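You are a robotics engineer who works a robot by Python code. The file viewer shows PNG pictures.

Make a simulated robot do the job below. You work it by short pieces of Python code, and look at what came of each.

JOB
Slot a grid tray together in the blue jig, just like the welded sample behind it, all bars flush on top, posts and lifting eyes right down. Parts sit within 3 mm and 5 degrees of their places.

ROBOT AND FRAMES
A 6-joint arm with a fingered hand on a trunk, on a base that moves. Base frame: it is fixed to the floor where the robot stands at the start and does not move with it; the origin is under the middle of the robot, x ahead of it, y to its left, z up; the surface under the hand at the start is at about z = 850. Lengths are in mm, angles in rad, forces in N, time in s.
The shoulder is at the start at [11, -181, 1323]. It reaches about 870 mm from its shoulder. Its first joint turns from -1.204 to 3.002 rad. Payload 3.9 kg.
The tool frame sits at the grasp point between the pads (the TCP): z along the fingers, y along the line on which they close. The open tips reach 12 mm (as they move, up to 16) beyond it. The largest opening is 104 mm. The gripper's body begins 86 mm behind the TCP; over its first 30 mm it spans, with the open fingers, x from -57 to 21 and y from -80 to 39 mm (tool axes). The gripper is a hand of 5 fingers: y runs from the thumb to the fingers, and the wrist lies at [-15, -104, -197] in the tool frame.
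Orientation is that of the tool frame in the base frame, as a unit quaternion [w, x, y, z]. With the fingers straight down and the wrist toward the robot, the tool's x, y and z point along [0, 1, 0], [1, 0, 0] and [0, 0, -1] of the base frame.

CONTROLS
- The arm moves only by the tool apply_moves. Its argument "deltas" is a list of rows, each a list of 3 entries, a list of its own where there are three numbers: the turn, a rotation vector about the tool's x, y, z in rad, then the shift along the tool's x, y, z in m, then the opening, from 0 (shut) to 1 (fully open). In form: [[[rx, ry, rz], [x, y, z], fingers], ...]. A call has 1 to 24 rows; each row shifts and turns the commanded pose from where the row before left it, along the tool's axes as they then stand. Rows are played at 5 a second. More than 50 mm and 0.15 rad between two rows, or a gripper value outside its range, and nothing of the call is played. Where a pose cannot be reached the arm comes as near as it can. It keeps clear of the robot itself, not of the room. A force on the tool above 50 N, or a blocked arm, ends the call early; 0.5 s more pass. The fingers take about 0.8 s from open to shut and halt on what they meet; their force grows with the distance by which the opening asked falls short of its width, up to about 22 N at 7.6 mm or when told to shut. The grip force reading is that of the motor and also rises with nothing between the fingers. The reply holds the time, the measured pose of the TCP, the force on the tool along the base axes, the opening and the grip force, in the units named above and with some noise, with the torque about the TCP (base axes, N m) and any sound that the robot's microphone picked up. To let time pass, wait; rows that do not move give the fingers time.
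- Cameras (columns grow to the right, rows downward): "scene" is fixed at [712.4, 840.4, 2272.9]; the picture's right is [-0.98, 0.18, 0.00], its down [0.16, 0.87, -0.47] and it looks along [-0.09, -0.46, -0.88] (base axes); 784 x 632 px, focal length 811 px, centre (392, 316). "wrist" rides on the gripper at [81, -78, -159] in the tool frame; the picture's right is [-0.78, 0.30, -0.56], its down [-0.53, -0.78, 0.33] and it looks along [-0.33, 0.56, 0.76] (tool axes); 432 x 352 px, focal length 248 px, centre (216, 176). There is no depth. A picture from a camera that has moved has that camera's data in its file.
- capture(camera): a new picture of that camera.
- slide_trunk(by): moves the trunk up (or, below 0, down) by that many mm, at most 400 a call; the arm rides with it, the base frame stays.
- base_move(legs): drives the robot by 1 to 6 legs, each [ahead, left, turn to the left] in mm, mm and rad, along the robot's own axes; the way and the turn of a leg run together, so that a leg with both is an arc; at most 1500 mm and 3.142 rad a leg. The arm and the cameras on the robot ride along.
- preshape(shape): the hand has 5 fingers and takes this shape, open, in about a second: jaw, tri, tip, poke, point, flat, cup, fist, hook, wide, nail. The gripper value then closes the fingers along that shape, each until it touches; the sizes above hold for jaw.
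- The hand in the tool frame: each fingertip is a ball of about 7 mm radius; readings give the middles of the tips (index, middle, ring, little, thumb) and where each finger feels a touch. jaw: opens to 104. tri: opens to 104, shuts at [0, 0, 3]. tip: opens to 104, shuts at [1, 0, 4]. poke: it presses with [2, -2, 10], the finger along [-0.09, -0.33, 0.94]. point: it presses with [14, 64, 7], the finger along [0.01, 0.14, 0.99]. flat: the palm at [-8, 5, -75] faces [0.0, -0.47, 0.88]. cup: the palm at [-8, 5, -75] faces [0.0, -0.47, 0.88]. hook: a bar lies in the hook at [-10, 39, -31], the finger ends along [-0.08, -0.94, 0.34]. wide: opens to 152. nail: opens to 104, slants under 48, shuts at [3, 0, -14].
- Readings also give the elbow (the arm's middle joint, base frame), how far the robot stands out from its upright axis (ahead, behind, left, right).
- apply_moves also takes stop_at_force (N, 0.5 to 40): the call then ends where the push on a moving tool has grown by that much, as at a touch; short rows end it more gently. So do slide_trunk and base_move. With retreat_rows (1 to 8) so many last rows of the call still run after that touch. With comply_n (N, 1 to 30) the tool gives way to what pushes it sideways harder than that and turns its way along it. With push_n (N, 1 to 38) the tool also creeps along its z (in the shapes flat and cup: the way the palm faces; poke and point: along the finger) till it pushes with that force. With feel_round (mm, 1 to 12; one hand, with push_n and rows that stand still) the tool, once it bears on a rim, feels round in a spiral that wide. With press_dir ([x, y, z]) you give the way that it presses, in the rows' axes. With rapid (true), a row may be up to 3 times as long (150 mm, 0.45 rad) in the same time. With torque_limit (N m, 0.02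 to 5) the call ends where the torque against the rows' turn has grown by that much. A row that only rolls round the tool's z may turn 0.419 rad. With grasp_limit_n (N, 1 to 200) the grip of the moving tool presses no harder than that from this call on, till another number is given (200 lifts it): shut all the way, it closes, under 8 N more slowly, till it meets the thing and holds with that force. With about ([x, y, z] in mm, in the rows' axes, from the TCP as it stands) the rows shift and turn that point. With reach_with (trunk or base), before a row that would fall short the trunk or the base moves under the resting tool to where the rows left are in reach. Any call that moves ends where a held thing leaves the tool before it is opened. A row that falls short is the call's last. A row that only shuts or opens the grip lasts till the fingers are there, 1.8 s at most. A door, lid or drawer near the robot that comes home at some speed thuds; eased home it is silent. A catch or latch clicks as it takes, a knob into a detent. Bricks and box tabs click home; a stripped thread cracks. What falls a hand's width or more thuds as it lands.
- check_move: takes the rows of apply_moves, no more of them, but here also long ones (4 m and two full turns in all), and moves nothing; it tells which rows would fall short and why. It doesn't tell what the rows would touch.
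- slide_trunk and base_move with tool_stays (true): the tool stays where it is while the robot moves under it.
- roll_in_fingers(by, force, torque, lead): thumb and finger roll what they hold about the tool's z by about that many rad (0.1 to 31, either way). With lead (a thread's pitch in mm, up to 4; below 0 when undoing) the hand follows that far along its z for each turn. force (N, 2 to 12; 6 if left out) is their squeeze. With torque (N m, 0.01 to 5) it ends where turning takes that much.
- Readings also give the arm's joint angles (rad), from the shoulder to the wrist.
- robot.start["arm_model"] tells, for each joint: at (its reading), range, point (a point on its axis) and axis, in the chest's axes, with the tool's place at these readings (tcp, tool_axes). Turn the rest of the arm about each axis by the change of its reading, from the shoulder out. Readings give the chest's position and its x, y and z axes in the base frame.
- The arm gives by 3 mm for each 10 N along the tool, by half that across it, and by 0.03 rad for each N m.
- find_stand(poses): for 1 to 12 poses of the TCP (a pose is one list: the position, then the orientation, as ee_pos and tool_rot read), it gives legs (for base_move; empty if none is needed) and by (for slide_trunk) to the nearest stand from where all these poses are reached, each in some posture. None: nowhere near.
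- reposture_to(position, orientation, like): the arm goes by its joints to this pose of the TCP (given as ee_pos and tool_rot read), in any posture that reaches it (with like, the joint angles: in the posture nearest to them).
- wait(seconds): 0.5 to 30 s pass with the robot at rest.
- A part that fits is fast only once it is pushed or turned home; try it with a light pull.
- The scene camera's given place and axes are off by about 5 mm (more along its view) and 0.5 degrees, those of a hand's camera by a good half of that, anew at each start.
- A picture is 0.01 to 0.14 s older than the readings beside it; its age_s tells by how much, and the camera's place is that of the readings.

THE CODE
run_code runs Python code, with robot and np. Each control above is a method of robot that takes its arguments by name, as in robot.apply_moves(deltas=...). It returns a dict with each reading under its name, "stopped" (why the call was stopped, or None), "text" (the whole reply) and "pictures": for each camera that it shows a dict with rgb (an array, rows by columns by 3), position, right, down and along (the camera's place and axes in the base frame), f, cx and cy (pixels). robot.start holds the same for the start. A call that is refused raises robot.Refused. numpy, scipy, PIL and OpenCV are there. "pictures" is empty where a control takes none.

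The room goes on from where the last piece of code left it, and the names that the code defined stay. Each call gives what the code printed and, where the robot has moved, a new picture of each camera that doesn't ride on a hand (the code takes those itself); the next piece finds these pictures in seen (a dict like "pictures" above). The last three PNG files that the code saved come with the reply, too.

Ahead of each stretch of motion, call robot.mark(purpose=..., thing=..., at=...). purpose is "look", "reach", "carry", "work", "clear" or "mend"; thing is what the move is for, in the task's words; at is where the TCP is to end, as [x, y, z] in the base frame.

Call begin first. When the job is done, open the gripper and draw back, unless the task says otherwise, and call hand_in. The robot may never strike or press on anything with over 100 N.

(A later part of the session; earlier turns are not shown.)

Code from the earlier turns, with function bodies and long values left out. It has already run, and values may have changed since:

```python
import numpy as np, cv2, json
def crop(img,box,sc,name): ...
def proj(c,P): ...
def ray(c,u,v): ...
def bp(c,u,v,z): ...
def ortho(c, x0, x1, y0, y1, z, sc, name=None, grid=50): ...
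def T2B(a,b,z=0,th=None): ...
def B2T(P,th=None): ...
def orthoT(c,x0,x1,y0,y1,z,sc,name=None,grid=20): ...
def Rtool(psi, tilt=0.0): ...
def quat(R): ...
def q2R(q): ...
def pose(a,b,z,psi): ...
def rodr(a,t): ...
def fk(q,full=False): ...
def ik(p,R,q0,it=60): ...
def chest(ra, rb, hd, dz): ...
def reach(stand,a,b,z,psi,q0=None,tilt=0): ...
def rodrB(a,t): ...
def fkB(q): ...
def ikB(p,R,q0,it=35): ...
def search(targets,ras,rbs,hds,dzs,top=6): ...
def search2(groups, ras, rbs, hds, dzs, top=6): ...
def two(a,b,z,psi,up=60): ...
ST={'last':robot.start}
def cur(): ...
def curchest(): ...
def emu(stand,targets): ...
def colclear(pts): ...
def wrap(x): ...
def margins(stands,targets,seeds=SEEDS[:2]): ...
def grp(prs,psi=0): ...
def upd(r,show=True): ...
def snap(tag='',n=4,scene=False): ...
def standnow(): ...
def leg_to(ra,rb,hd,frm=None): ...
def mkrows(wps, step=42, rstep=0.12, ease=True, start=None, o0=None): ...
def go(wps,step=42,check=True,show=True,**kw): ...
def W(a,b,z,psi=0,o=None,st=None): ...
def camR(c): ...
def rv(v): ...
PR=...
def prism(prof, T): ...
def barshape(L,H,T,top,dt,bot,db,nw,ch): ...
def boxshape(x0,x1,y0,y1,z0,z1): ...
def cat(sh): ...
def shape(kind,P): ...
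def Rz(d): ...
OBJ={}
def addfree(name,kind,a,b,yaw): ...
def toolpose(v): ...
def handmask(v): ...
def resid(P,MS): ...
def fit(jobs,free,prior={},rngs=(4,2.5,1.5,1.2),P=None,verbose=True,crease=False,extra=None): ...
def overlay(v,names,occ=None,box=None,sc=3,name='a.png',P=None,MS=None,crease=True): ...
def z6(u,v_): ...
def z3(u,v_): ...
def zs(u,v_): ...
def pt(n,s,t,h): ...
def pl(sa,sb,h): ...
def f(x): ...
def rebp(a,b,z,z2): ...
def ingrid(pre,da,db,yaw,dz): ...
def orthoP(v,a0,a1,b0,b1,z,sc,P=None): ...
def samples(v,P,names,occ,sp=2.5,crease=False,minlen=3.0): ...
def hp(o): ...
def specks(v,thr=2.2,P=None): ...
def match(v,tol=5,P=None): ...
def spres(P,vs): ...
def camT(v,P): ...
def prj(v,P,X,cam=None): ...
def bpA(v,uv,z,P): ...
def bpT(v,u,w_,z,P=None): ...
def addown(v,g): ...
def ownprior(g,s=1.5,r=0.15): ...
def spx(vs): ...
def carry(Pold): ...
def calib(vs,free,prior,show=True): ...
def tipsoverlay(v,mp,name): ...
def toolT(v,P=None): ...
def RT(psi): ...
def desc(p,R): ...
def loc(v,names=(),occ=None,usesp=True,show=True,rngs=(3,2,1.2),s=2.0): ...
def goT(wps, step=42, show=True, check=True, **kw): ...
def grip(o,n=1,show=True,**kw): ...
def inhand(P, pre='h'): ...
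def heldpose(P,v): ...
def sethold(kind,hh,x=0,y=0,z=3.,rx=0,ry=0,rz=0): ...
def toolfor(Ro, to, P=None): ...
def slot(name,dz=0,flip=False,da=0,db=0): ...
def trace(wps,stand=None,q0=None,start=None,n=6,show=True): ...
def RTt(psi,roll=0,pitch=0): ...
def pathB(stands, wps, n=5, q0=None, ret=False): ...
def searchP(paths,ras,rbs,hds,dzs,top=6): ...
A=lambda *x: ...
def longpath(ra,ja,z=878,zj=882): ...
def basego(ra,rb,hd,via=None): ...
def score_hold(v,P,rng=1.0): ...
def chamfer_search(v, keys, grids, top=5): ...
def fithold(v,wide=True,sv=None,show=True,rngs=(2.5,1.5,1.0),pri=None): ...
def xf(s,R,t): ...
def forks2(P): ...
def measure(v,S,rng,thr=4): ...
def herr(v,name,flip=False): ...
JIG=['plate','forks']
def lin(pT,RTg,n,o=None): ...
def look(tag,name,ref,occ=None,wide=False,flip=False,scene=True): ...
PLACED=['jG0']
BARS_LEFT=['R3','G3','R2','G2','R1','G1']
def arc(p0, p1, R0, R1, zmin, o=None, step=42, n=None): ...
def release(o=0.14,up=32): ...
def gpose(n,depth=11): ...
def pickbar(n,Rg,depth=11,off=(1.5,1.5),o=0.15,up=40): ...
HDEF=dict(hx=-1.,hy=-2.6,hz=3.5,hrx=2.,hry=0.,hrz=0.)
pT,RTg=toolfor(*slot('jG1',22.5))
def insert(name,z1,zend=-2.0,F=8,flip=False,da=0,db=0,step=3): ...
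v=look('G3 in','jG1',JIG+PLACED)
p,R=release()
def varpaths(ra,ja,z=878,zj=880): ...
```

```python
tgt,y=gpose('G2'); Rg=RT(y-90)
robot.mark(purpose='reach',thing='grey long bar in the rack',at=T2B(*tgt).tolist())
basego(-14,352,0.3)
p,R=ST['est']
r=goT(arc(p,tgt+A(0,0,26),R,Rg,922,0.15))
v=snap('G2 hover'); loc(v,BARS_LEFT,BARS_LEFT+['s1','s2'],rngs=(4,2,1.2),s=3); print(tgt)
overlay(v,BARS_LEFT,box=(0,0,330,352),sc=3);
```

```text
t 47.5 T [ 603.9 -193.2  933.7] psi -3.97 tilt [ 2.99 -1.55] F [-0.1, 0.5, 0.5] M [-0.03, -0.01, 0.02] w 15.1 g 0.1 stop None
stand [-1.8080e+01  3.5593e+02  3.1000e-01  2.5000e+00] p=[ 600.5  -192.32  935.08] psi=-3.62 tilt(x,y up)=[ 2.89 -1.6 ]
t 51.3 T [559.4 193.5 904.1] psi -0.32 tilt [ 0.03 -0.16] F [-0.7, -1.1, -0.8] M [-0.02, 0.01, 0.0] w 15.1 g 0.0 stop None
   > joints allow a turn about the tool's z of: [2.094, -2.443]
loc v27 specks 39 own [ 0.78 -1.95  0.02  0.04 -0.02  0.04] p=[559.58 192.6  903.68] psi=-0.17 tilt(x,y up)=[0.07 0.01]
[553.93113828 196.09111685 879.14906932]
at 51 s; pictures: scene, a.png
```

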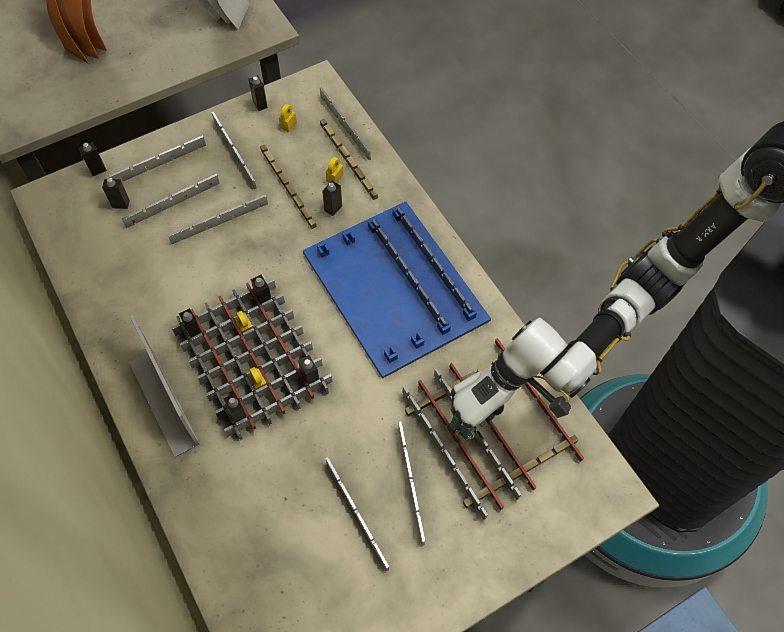

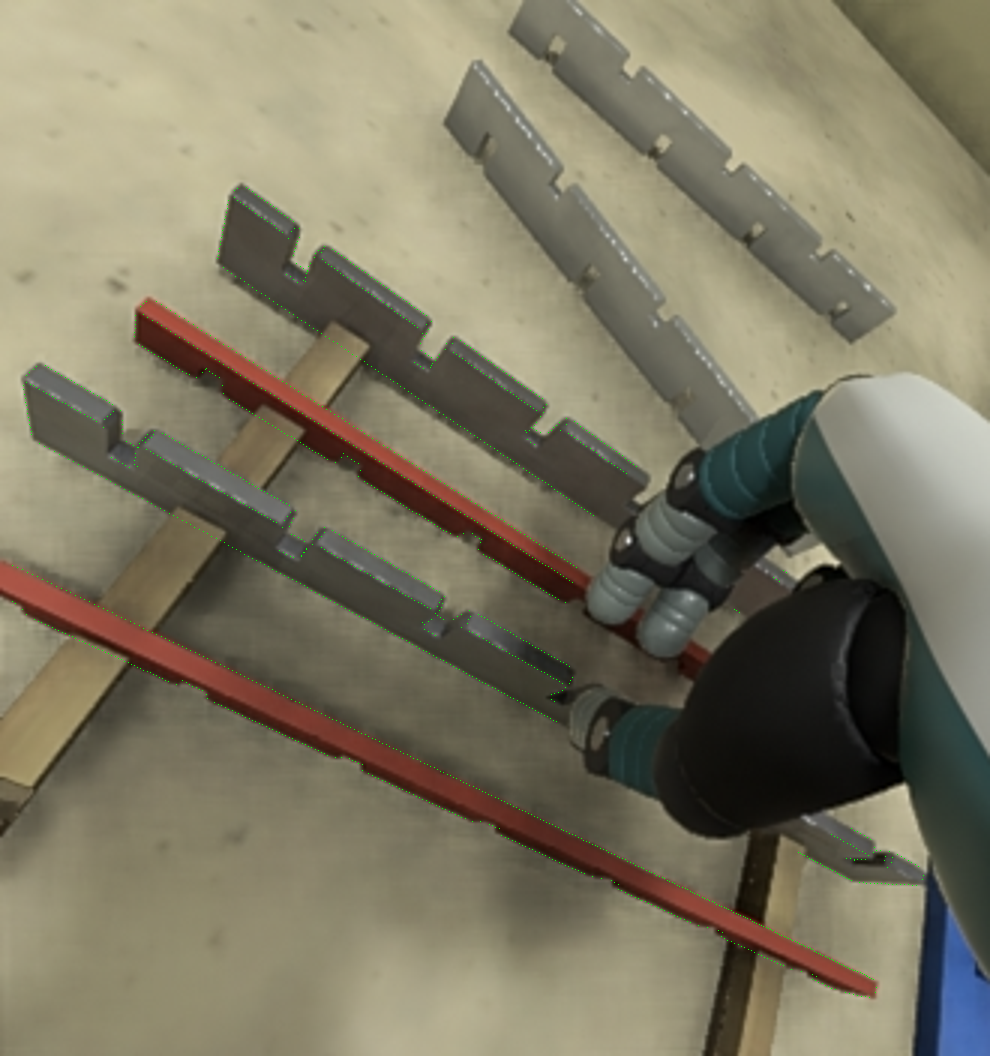

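```python
def pickbar(n,Rg,depth=11,off=(1.0,0.7),o=0.15):
    tgt,_=gpose(n,depth); tgt=tgt+Rg@A(off[0],off[1],0)
    p,R=ST['est']
    r=goT([(tgt+A(0,0,min(depth+9.5,p[2]-tgt[2]-1)),Rg,o,12),(tgt,Rg,o,7)],stop_at_force=10)
    if r is None or r['stopped']: return None
    r=grip(0.0); H={'grey':PR['H'],'red':PR['Hr'],'cross':PR['Hc']}[OBJ[n][0]]
    sethold(OBJ[n][0],H-depth); PR.update(HDEF); return tgt
def carrylong(n,name,tgt,Rg,hover=38):
    pT,RTg=toolfor(*slot(name,hover))
    robot.mark(purpose='carry',thing=ST['thing'],at=T2B(*toolfor(*slot(name,0))[0]).tolist())
    pu=tgt+A(0,0,44)
    return goT([(tgt+A(0,0,10),Rg,0,5),(pu,Rg,0,17)]+arc(pu,pT,Rg,RTg,932,0,step=36))
tgt=pickbar('G2',Rg); BARS_LEFT.remove('G2')
r=carrylong('G2','jG2',tgt,Rg)
v=look('G2 over jig','jG2',JIG+PLACED,wide=True)
overlay(v,['h']+JIG+PLACED,box=(0,0,330,352),sc=3);
```

```text
t 52.9 T [554.  197.9 879.4] psi 0.25 tilt [ 0.12 -0.23] F [-0.1, -0.6, -0.3] M [-0.04, 0.02, -0.01] w 15.1 g 0.1 stop None
   > joints allow a turn about the tool's z of: [2.443, -2.443]
t 54.2 T [555.6 198.5 879.5] psi 0.25 tilt [ 0.12 -0.23] F [2.1, 2.1, -0.6] M [0.02, 0.01, 0.01] w 1.7 g 21.9 stop None
   > mean force: [0.68, 0.37, 0.25]
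   > touch: [[6.4, 2.9, 4.6], [-8.5, 3.2, 2.5], -, -, [0.2, -2.0, 2.3]]
   > joints allow a turn about the tool's z of: [2.443, -2.443]
t 59.0 T [ 552.4 -151.4  922.6] psi 0.51 tilt [-0.28  2.01] F [-0.4, -0.3, -3.9] M [0.03, 0.0, 0.0] w 0.0 g 21.8 stop None
   > touch: [[8.0, -1.7, 3.1], [-6.6, 0.0, 1.6], -, -, [-1.2, -3.7, 0.1]]
   > joints allow a turn about the tool's z of: [2.269, 0.0]
loc v28 specks 15 own [-1.15 -0.72  0.65  0.01  0.06  0.04] p=[ 551.62 -152.97  922.85] psi=0.56 tilt(x,y up)=[-0.16  2.05]
held 182.0 {'hx': 0.98, 'hy': -4.26, 'hz': 5.11, 'hrx': -1.15, 'hry': -0.79, 'hrz': -5.98}
  with scene {'hx': 1.06, 'hy': -4.14, 'hz': 5.4, 'hrx': -1.07, 'hry': -1.2, 'hrz': -5.83}
bottom centre off [-1.28  1.49 37.03] rot(a,b,z) deg [-1.04 -3.2   6.28] ends [array([-16.48,   0.56,  34.04]), array([13.92,  2.42, 40.02])]
at 59 s; pictures: scene, a.png
```

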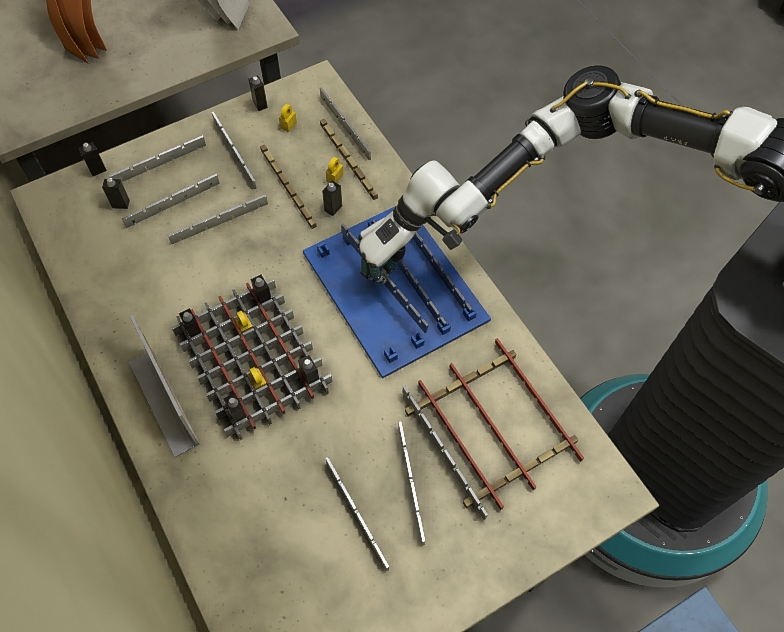

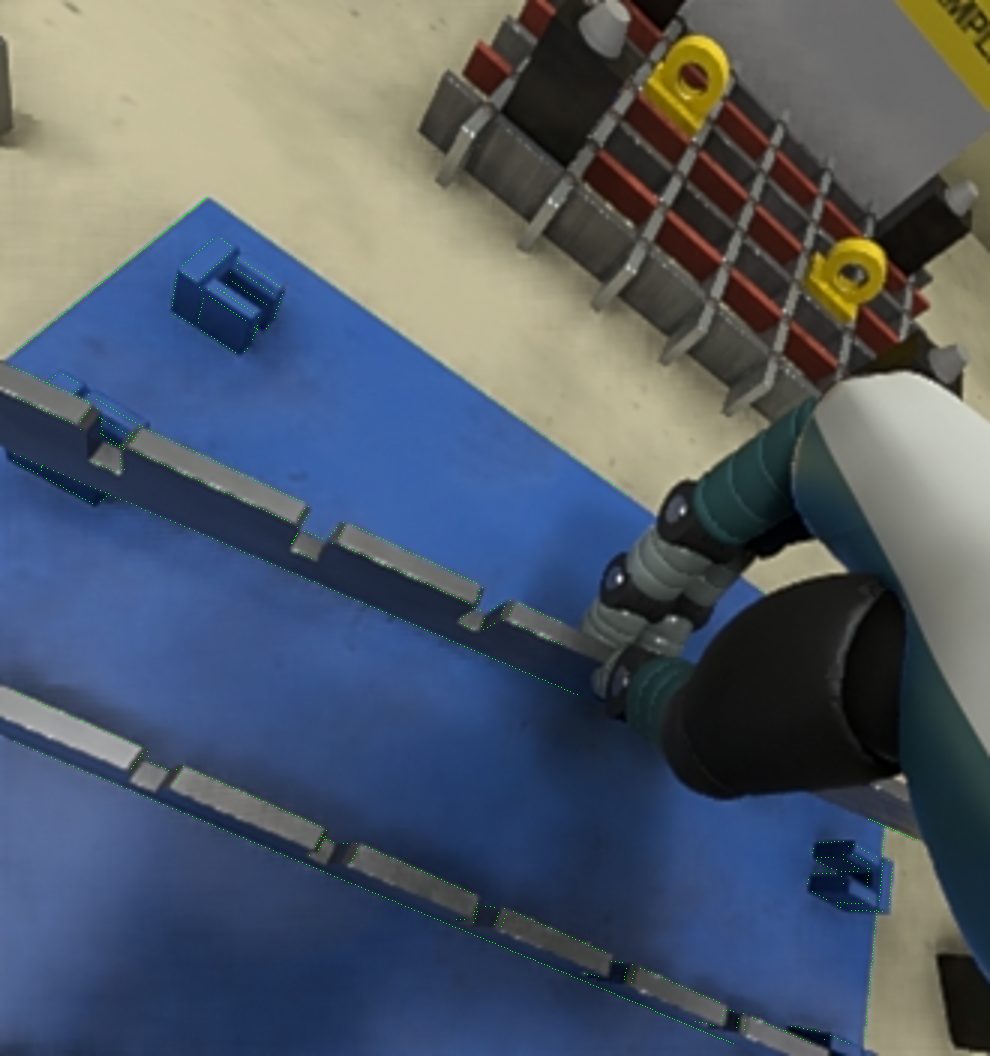

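```python
pT,RTg=toolfor(*slot('jG2',22.5))
r=goT(lin(pT,RTg,8))
v=look('G2 mouth','jG2',JIG+PLACED,wide=True)
```

```text
t 61.1 T [ 554.5 -151.6  906.7] psi -5.63 tilt [ 0.96 -1.19] F [0.9, -0.5, -2.4] M [0.04, 0.0, 0.01] w 0.0 g 21.9 stop None
   > touch: [[8.2, -0.7, 3.4], [-9.1, -0.6, 2.5], -, -, [-1.0, -3.4, -0.2]]
   > joints allow a turn about the tool's z of: [1.92, -0.698]
loc v30 specks 11 own [-1.22  0.36  1.02 -0.02  0.06  0.11] p=[ 554.12 -154.05  907.  ] psi=-5.61 tilt(x,y up)=[ 1.05 -1.12]
held 166.3 {'hx': 1.24, 'hy': -4.35, 'hz': 4.42, 'hrx': -2.2, 'hry': -1.15, 'hrz': -3.28}
  with scene {'hx': 1.34, 'hy': -4.0, 'hz': 5.25, 'hrx': -2.1, 'hry': -1.06, 'hrz': -3.31}
bottom centre off [ 0.35  1.47 22.11] rot(a,b,z) deg [-0.12 -1.11 -2.6 ] ends [array([ 6.68,  1.35, 21.85]), array([-5.99,  1.58, 22.36])]
at 61 s; pictures: scene
```

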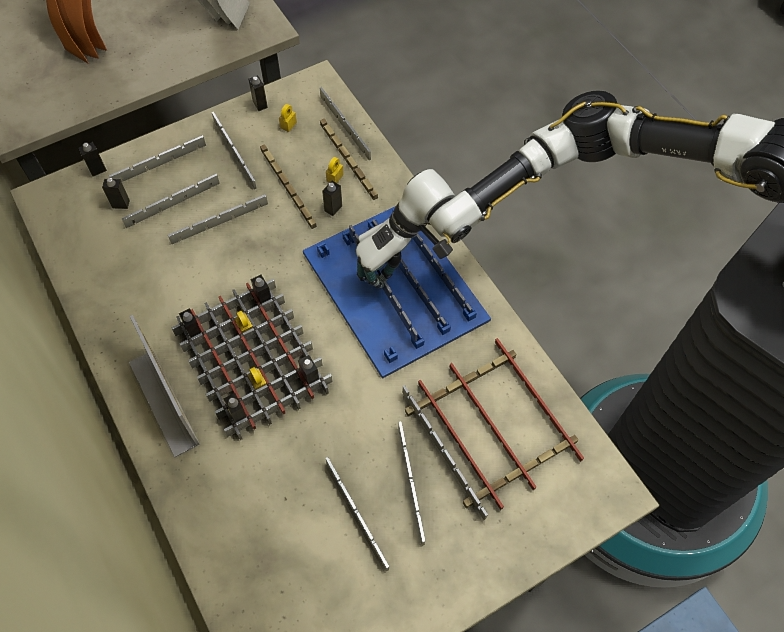

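```python
def ends_err(v,name,flip=False):
    R,t=heldpose(PR,v); R0,t0=slot(name,flip=flip); L=PR['Lc']-40 if OBJ['h'][0]=='cross' else PR['L']
    return max(np.linalg.norm((R@A(s*L/2,0,0)+t-(R0@A(s*L/2,0,0)+t0))[:2]) for s in(1,-1))
pT,RTg=toolfor(*slot('jG2',20.5))
r=goT(lin(pT,RTg,5))
v=look('G2 mouth2','jG2',JIG+PLACED,wide=True)
if ends_err(v,'jG2')<2.5:
    r=insert('jG2',18.5)
    v=look('G2 in','jG2',JIG+PLACED)
overlay(v,['h']+JIG+PLACED,box=(0,0,330,352),sc=3);
```

```text
t 62.3 T [ 555.9 -153.3  907.3] psi -3.42 tilt [ 0.87 -2.66] F [0.2, -0.9, -1.4] M [0.03, 0.0, -0.01] w 0.0 g 22.1 stop None
   > touch: [[8.5, -0.2, 3.2], [-9.0, -0.7, 2.5], -, -, [-0.9, -4.3, 0.2]]
   > joints allow a turn about the tool's z of: [1.92, -0.698]
loc v32 specks 12 own [-1.41  0.15  1.17  0.04  0.02 -0.04] p=[ 553.78 -154.67  906.65] psi=-3.35 tilt(x,y up)=[ 0.95 -2.45]
held 171.4 {'hx': 1.48, 'hy': -4.3, 'hz': 4.31, 'hrx': -2.86, 'hry': -1.15, 'hrz': -1.83}
  with scene {'hx': 1.6, 'hy': -3.97, 'hz': 5.09, 'hrx': -2.77, 'hry': -1.05, 'hrz': -1.87}
bottom centre off [-0.31  0.9  21.97] rot(a,b,z) deg [-0.17 -0.42 -1.79] ends [array([ 4.06,  0.85, 21.57]), array([-4.69,  0.95, 22.37])]
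at 62 s; pictures: scene, a.png
```

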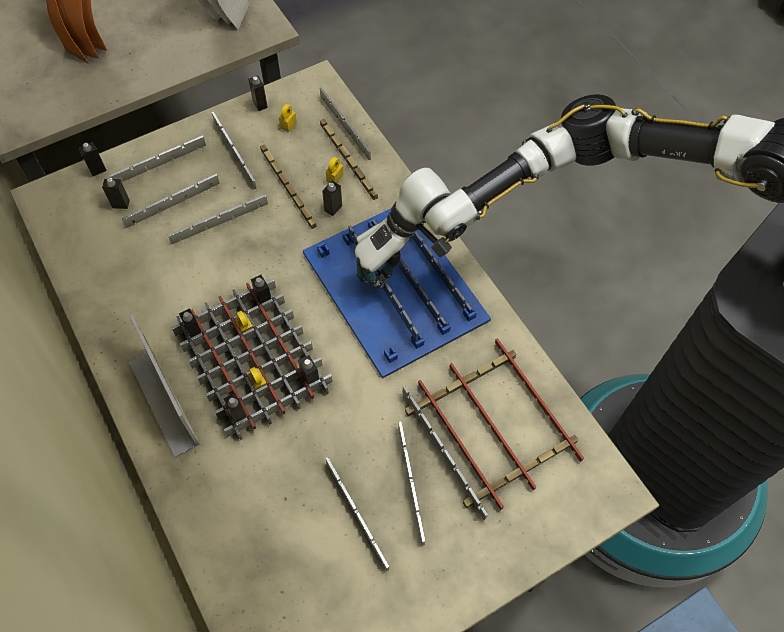

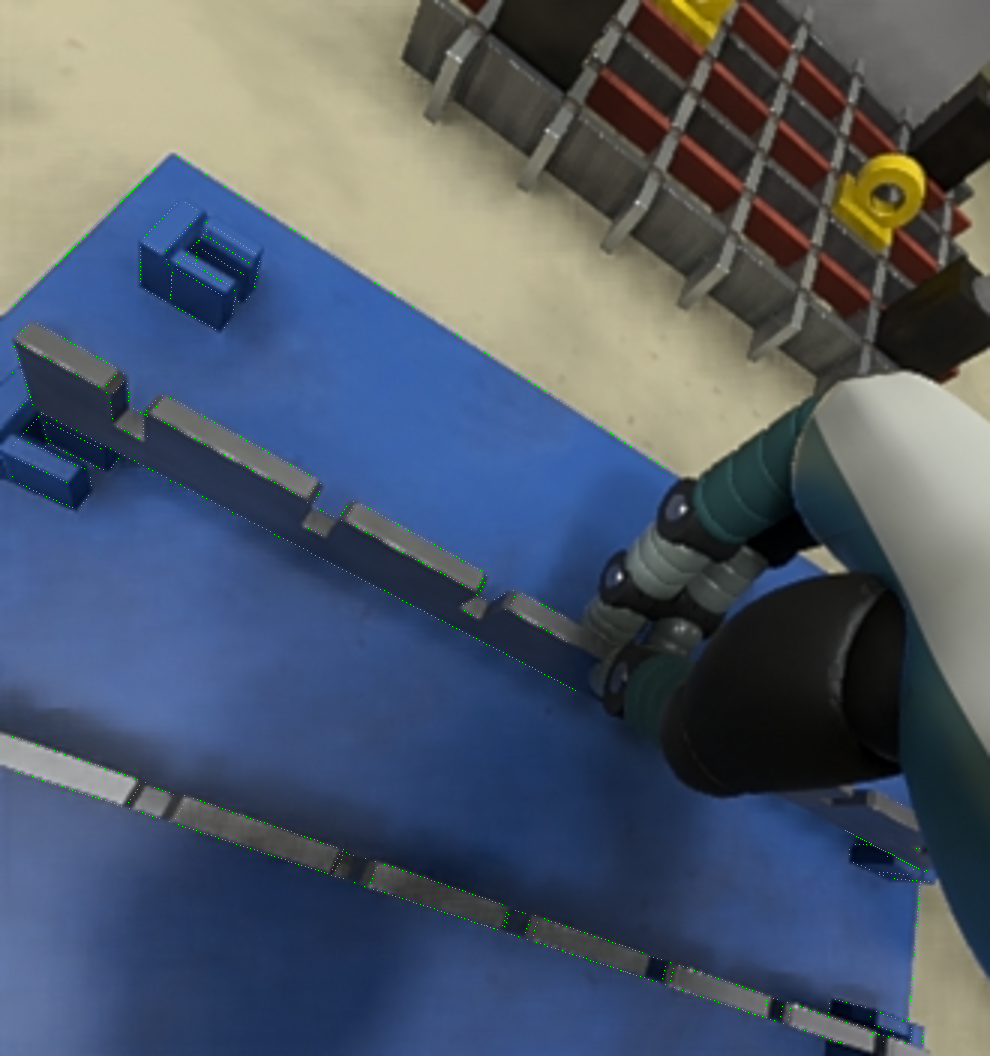

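```python
PR['hrz']+=0.7; PR['hrx']-=0.3
p1,R1=toolfor(*slot('jG2',19)); p2,R2=toolfor(*slot('jG2',-2))
r=goT(lin(p1,R1,3)+[(p2,R2,None,3.5)],stop_at_force=8); ST['cmd']=ST['est']
v=look('G2 in','jG2',JIG+PLACED,wide=True)
overlay(v,['h']+JIG+PLACED,box=(0,0,330,352),sc=3);
```

```text
t 63.8 T [ 556.1 -155.   904.7] psi -0.76 tilt [ 1.48 -3.45] F [-0.8, -0.7, -3.3] M [0.02, -0.01, 0.06] w 1.1 g 22.2 stop stopped in row 5: the force on the tool changed by as much as was asked; the commanded pose now lies on the row's line, as far along as the tool got
   > touch: [[9.2, -0.5, 2.9], [-12.8, -0.1, 2.8], -, -, [0.2, -3.6, -0.5]]
   > joints allow a turn about the tool's z of: [1.92, -0.524]
   > stopped in row 5: the force on the tool changed by as much as was asked; the commanded pose now lies on the row's line, as far along as the tool got
loc v34 specks 12 own [-0.64 -0.54 -1.12  0.03 -0.07 -0.01] p=[ 555.97 -156.37  904.54] psi=-0.77 tilt(x,y up)=[ 1.44 -3.23]
held 172.2 {'hx': 3.19, 'hy': -4.27, 'hz': 4.42, 'hrx': -4.56, 'hry': -0.77, 'hrz': 0.23}
  with scene {'hx': 3.27, 'hy': -4.03, 'hz': 4.97, 'hrx': -4.48, 'hry': -0.71, 'hrz': 0.21}
bottom centre off [ 2.09  1.   19.87] rot(a,b,z) deg [ 0.66 -1.33 -1.32] ends [array([ 5.28,  0.97, 21.5 ]), array([-1.11,  1.03, 18.24])]
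at 64 s; pictures: scene, a.png
```

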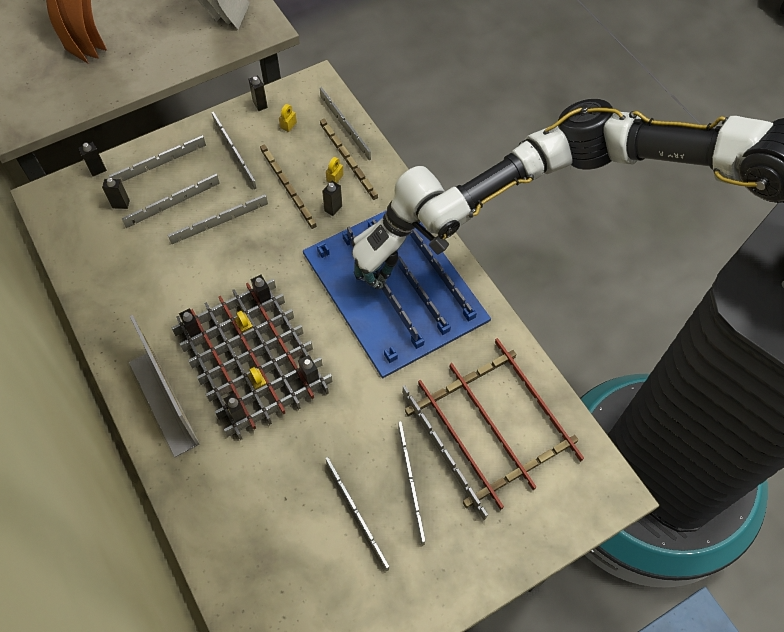

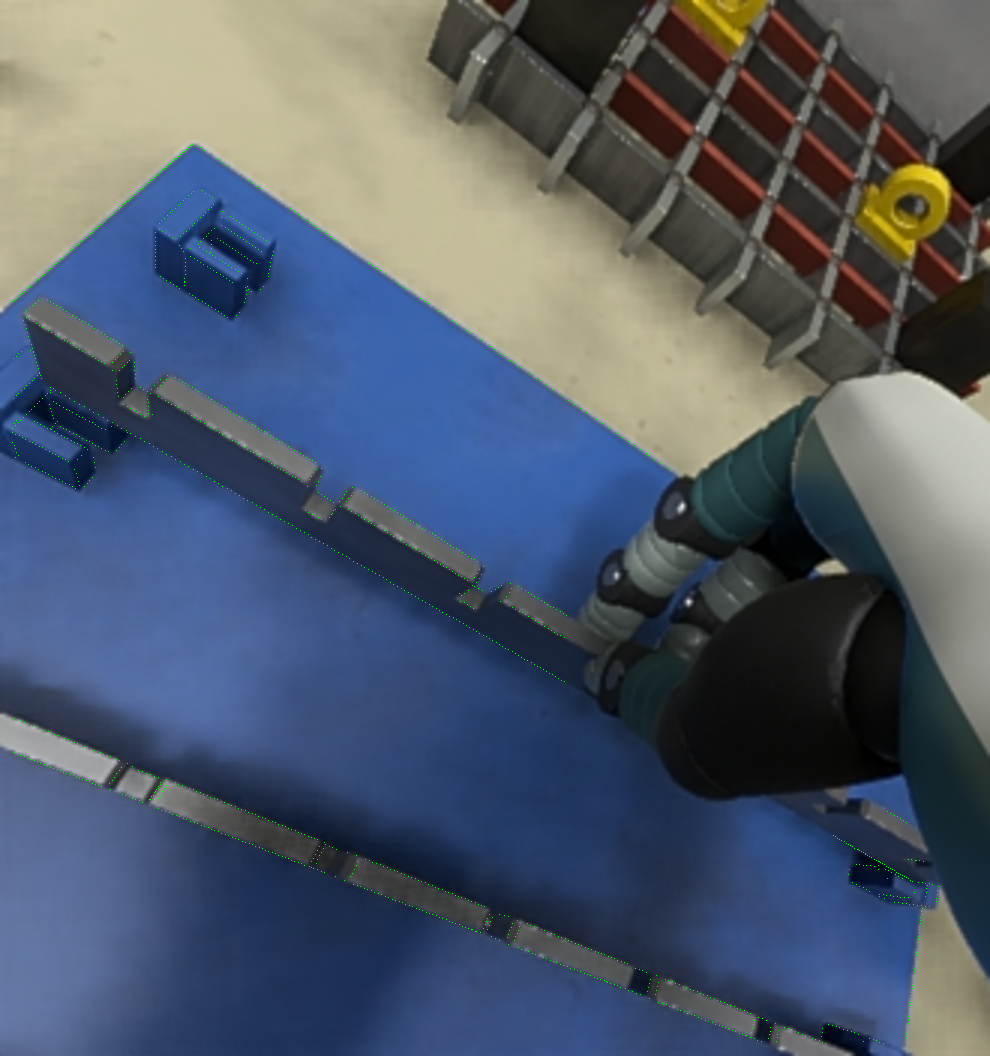

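```python
robot.mark(purpose='mend',thing='grey long bar',at=T2B(*toolfor(*slot('jG2',0))[0]).tolist())
pT,RTg=toolfor(*slot('jG2',22))
r=goT(lin(pT,RTg,5),grasp_limit_n=12); print(r['fingertips'])
v=look('G2 mouth3','jG2',JIG+PLACED,wide=True)
```

```text
t 65.3 T [ 554.5 -156.   907.2] psi 0.36 tilt [ 0.31 -4.55] F [-0.7, -0.3, -2.5] M [-0.01, -0.03, 0.0] w 0.0 g 11.8 stop None
   > touch: [[9.2, -0.8, 3.2], [-9.2, 0.8, 2.3], -, -, [3.3, -4.0, -0.6]]
   > joints allow a turn about the tool's z of: [1.92, -0.524]
[[8.4, 4.5, 3.9], [-9.3, 4.7, 2.1], [-24.8, -4.1, -66.2], [-37.1, -5.0, -71.0], [4.5, -2.5, 1.7]]
loc v36 specks 11 own [-1.4  -1.85 -0.5   0.06 -0.12  0.11] p=[ 553.42 -157.64  906.51] psi=0.46 tilt(x,y up)=[ 0.51 -4.42]
held 175.2 {'hx': 4.96, 'hy': -3.98, 'hz': 4.94, 'hrx': -4.75, 'hry': 1.02, 'hrz': 0.18}
  with scene {'hx': 5.16, 'hy': -3.72, 'hz': 5.5, 'hrx': -4.65, 'hry': 0.95, 'hrz': 0.21}
bottom centre off [-0.71  1.62 21.37] rot(a,b,z) deg [ 1.52 -0.32 -0.05] ends [array([-0.6 ,  1.57, 25.08]), array([-0.81,  1.67, 17.66])]
at 65 s; pictures: scene
```

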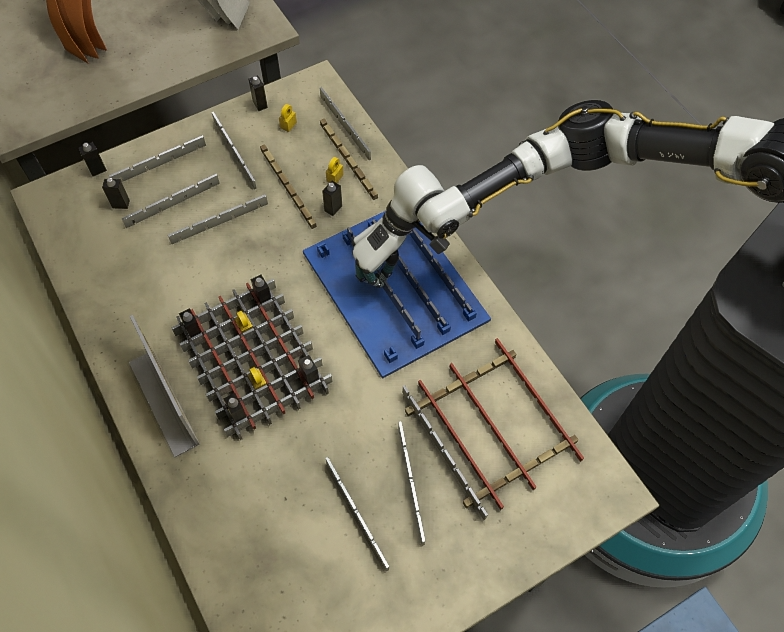

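```python
robot.mark(purpose='carry',thing='grey long bar',at=T2B(*toolfor(*slot('jG2',0))[0]).tolist())
r=insert('jG2',19.5); print(r['fingertips'])
v=look('G2 in','jG2',JIG+PLACED,wide=True)
overlay(v,['h']+JIG+PLACED,box=(0,0,330,352),sc=3); crop(v['rgb'],(170,160,260,270),9,'b.png')
```

```text
t 67.5 T [ 554.9 -156.5  886.6] psi 0.31 tilt [-0.87 -4.84] F [-0.2, -1.9, 3.2] M [0.01, 0.09, -0.01] w 0.0 g 12.0 stop None
   > touch: [[9.2, 0.2, 4.4], [-8.9, -0.3, 3.2], -, -, [1.4, -5.2, 0.2]]
   > joints allow a turn about the tool's z of: [1.745, -0.524]
[[8.4, 4.5, 3.9], [-8.7, 3.9, 2.3], [-24.8, -4.1, -66.2], [-37.1, -5.0, -71.0], [2.9, -4.4, 1.9]]
loc v38 specks 8 own [-1.61 -1.42  0.23 -0.    0.1   0.1 ] p=[ 554.39 -157.78  886.95] psi=0.33 tilt(x,y up)=[-0.94 -4.72]
held 193.1 {'hx': 3.84, 'hy': -4.51, 'hz': 4.91, 'hrx': -4.47, 'hry': 1.01, 'hrz': -0.03}
  with scene {'hx': 3.98, 'hy': -4.25, 'hz': 5.49, 'hrx': -4.36, 'hry': 0.78, 'hrz': 0.07}
bottom centre off [-0.46 -0.22  1.79] rot(a,b,z) deg [0.07 0.26 0.15] ends [array([-0.82, -0.22,  1.96]), array([-0.1 , -0.22,  1.61])]
at 68 s; pictures: scene, a.png, b.png
```

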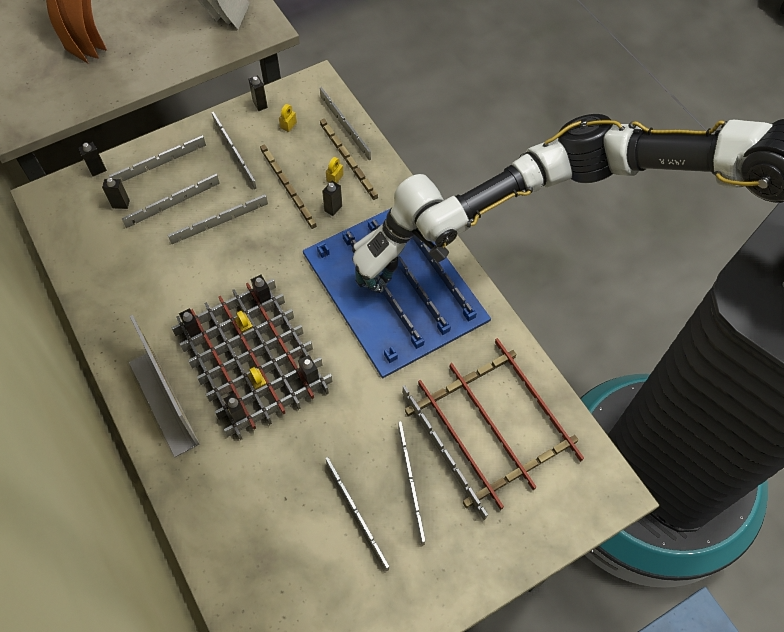

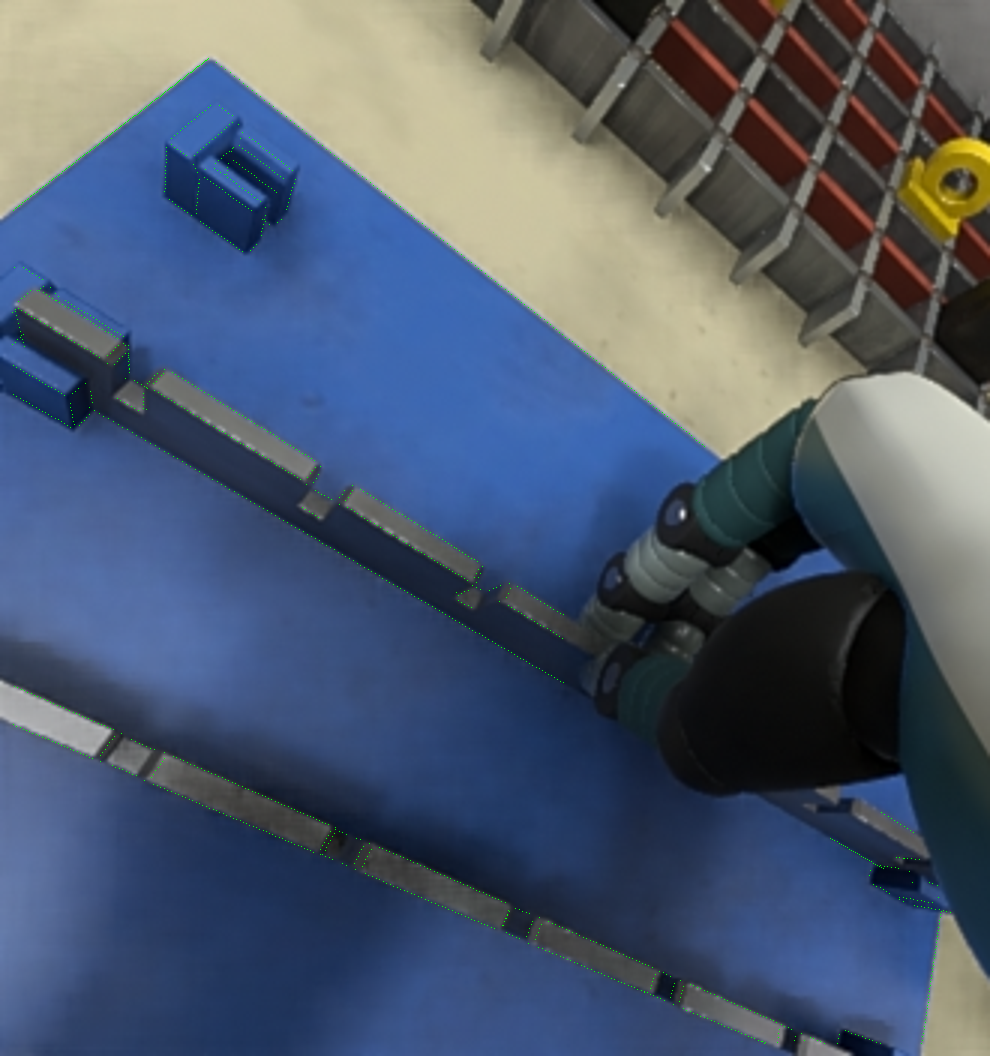

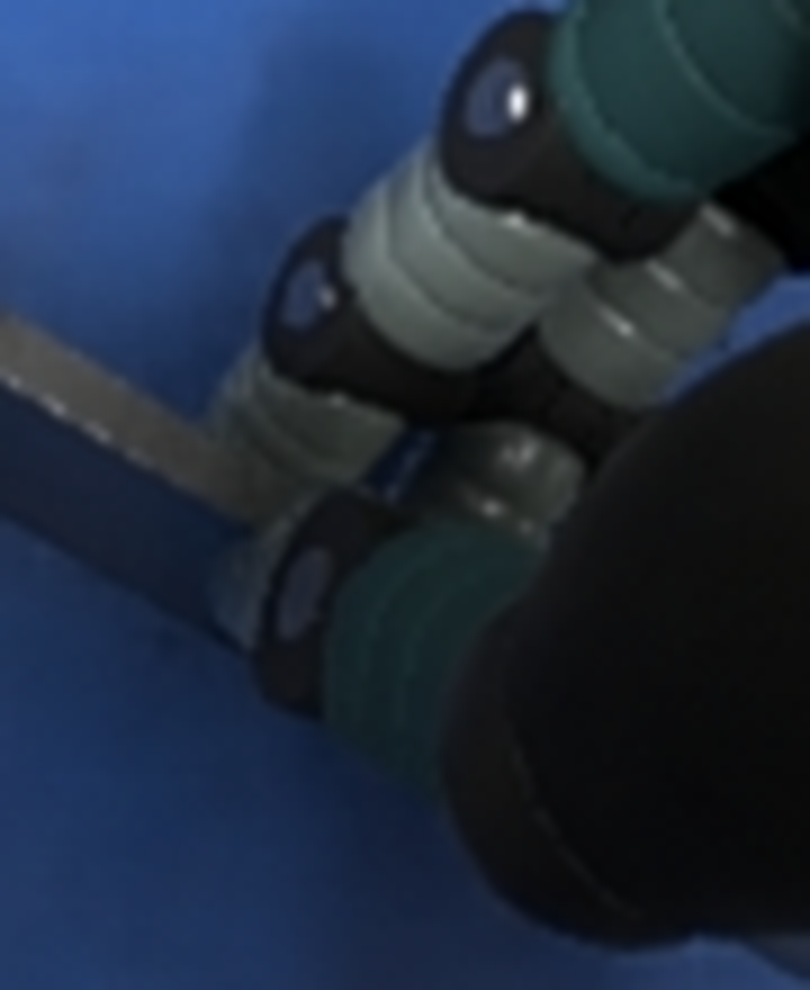

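```python
PLACED.append('jG2')
ST['est']=ST['cmd']; p,R=release(); print(ST['last']['fingertips'],ST['last']['force'])
tgt,y=gpose('G1',19); Rg=RT(y-90)
robot.mark(purpose='reach',thing='grey long bar in the rack',at=T2B(*tgt).tolist())
r=goT([(p+A(0,0,30),R,0.14,13)]+arc(p+A(0,0,30),tgt+A(0,0,34),R,Rg,924,0.15))
v=snap('G1 hover'); loc(v,BARS_LEFT,BARS_LEFT+['s1','s2'],rngs=(4,2,1.2),s=3); print(tgt)
```

```text
[[8.9, 15.1, 4.1], [-8.2, 14.1, 4.1], [-24.2, -7.0, -56.3], [-35.6, -9.1, -62.7], [0.3, -11.1, 1.4]] [8.2, 4.8, -3.2]
t 73.7 T [623.2 197.8 905.7] psi 0.09 tilt [ 0.12 -0.23] F [-0.2, -0.3, 0.0] M [-0.05, 0.03, -0.03] w 15.1 g 0.1 stop None
   > joints allow a turn about the tool's z of: [1.745, -1.571]
loc v40 specks 49 own [ 0.62 -0.67 -0.56 -0.06 -0.02  0.05] p=[623.36 196.84 904.67] psi=0.06 tilt(x,y up)=[ 0.09 -0.13]
[623.78779424 196.37216753 871.14906932]
at 74 s; pictures: scene
```

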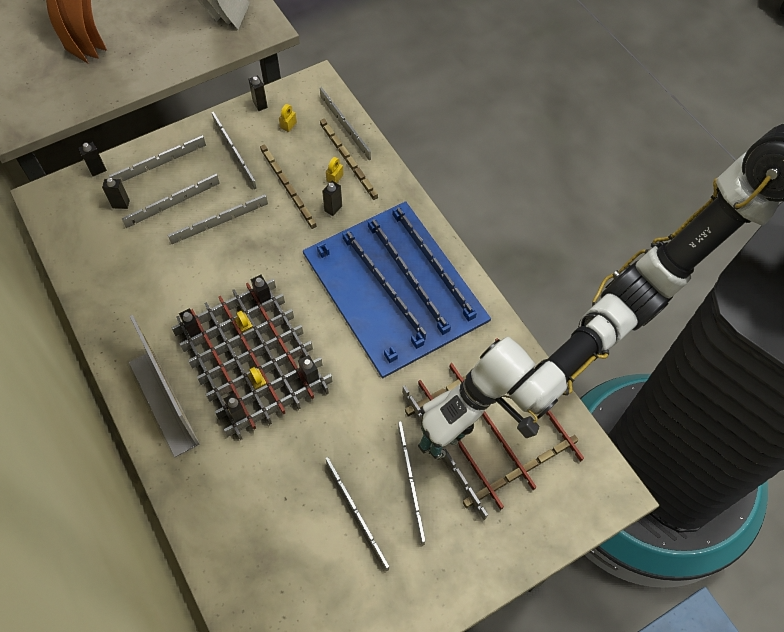

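```python
sv=snap('check jig',scene=True,n=6)
overlay(sv,JIG+PLACED,box=(295,190,500,385),sc=7,name='a.png'); crop(sv['rgb'],(295,190,500,385),7,'b.png')
```

```text
at 74 s; pictures: a.png, b.png
```

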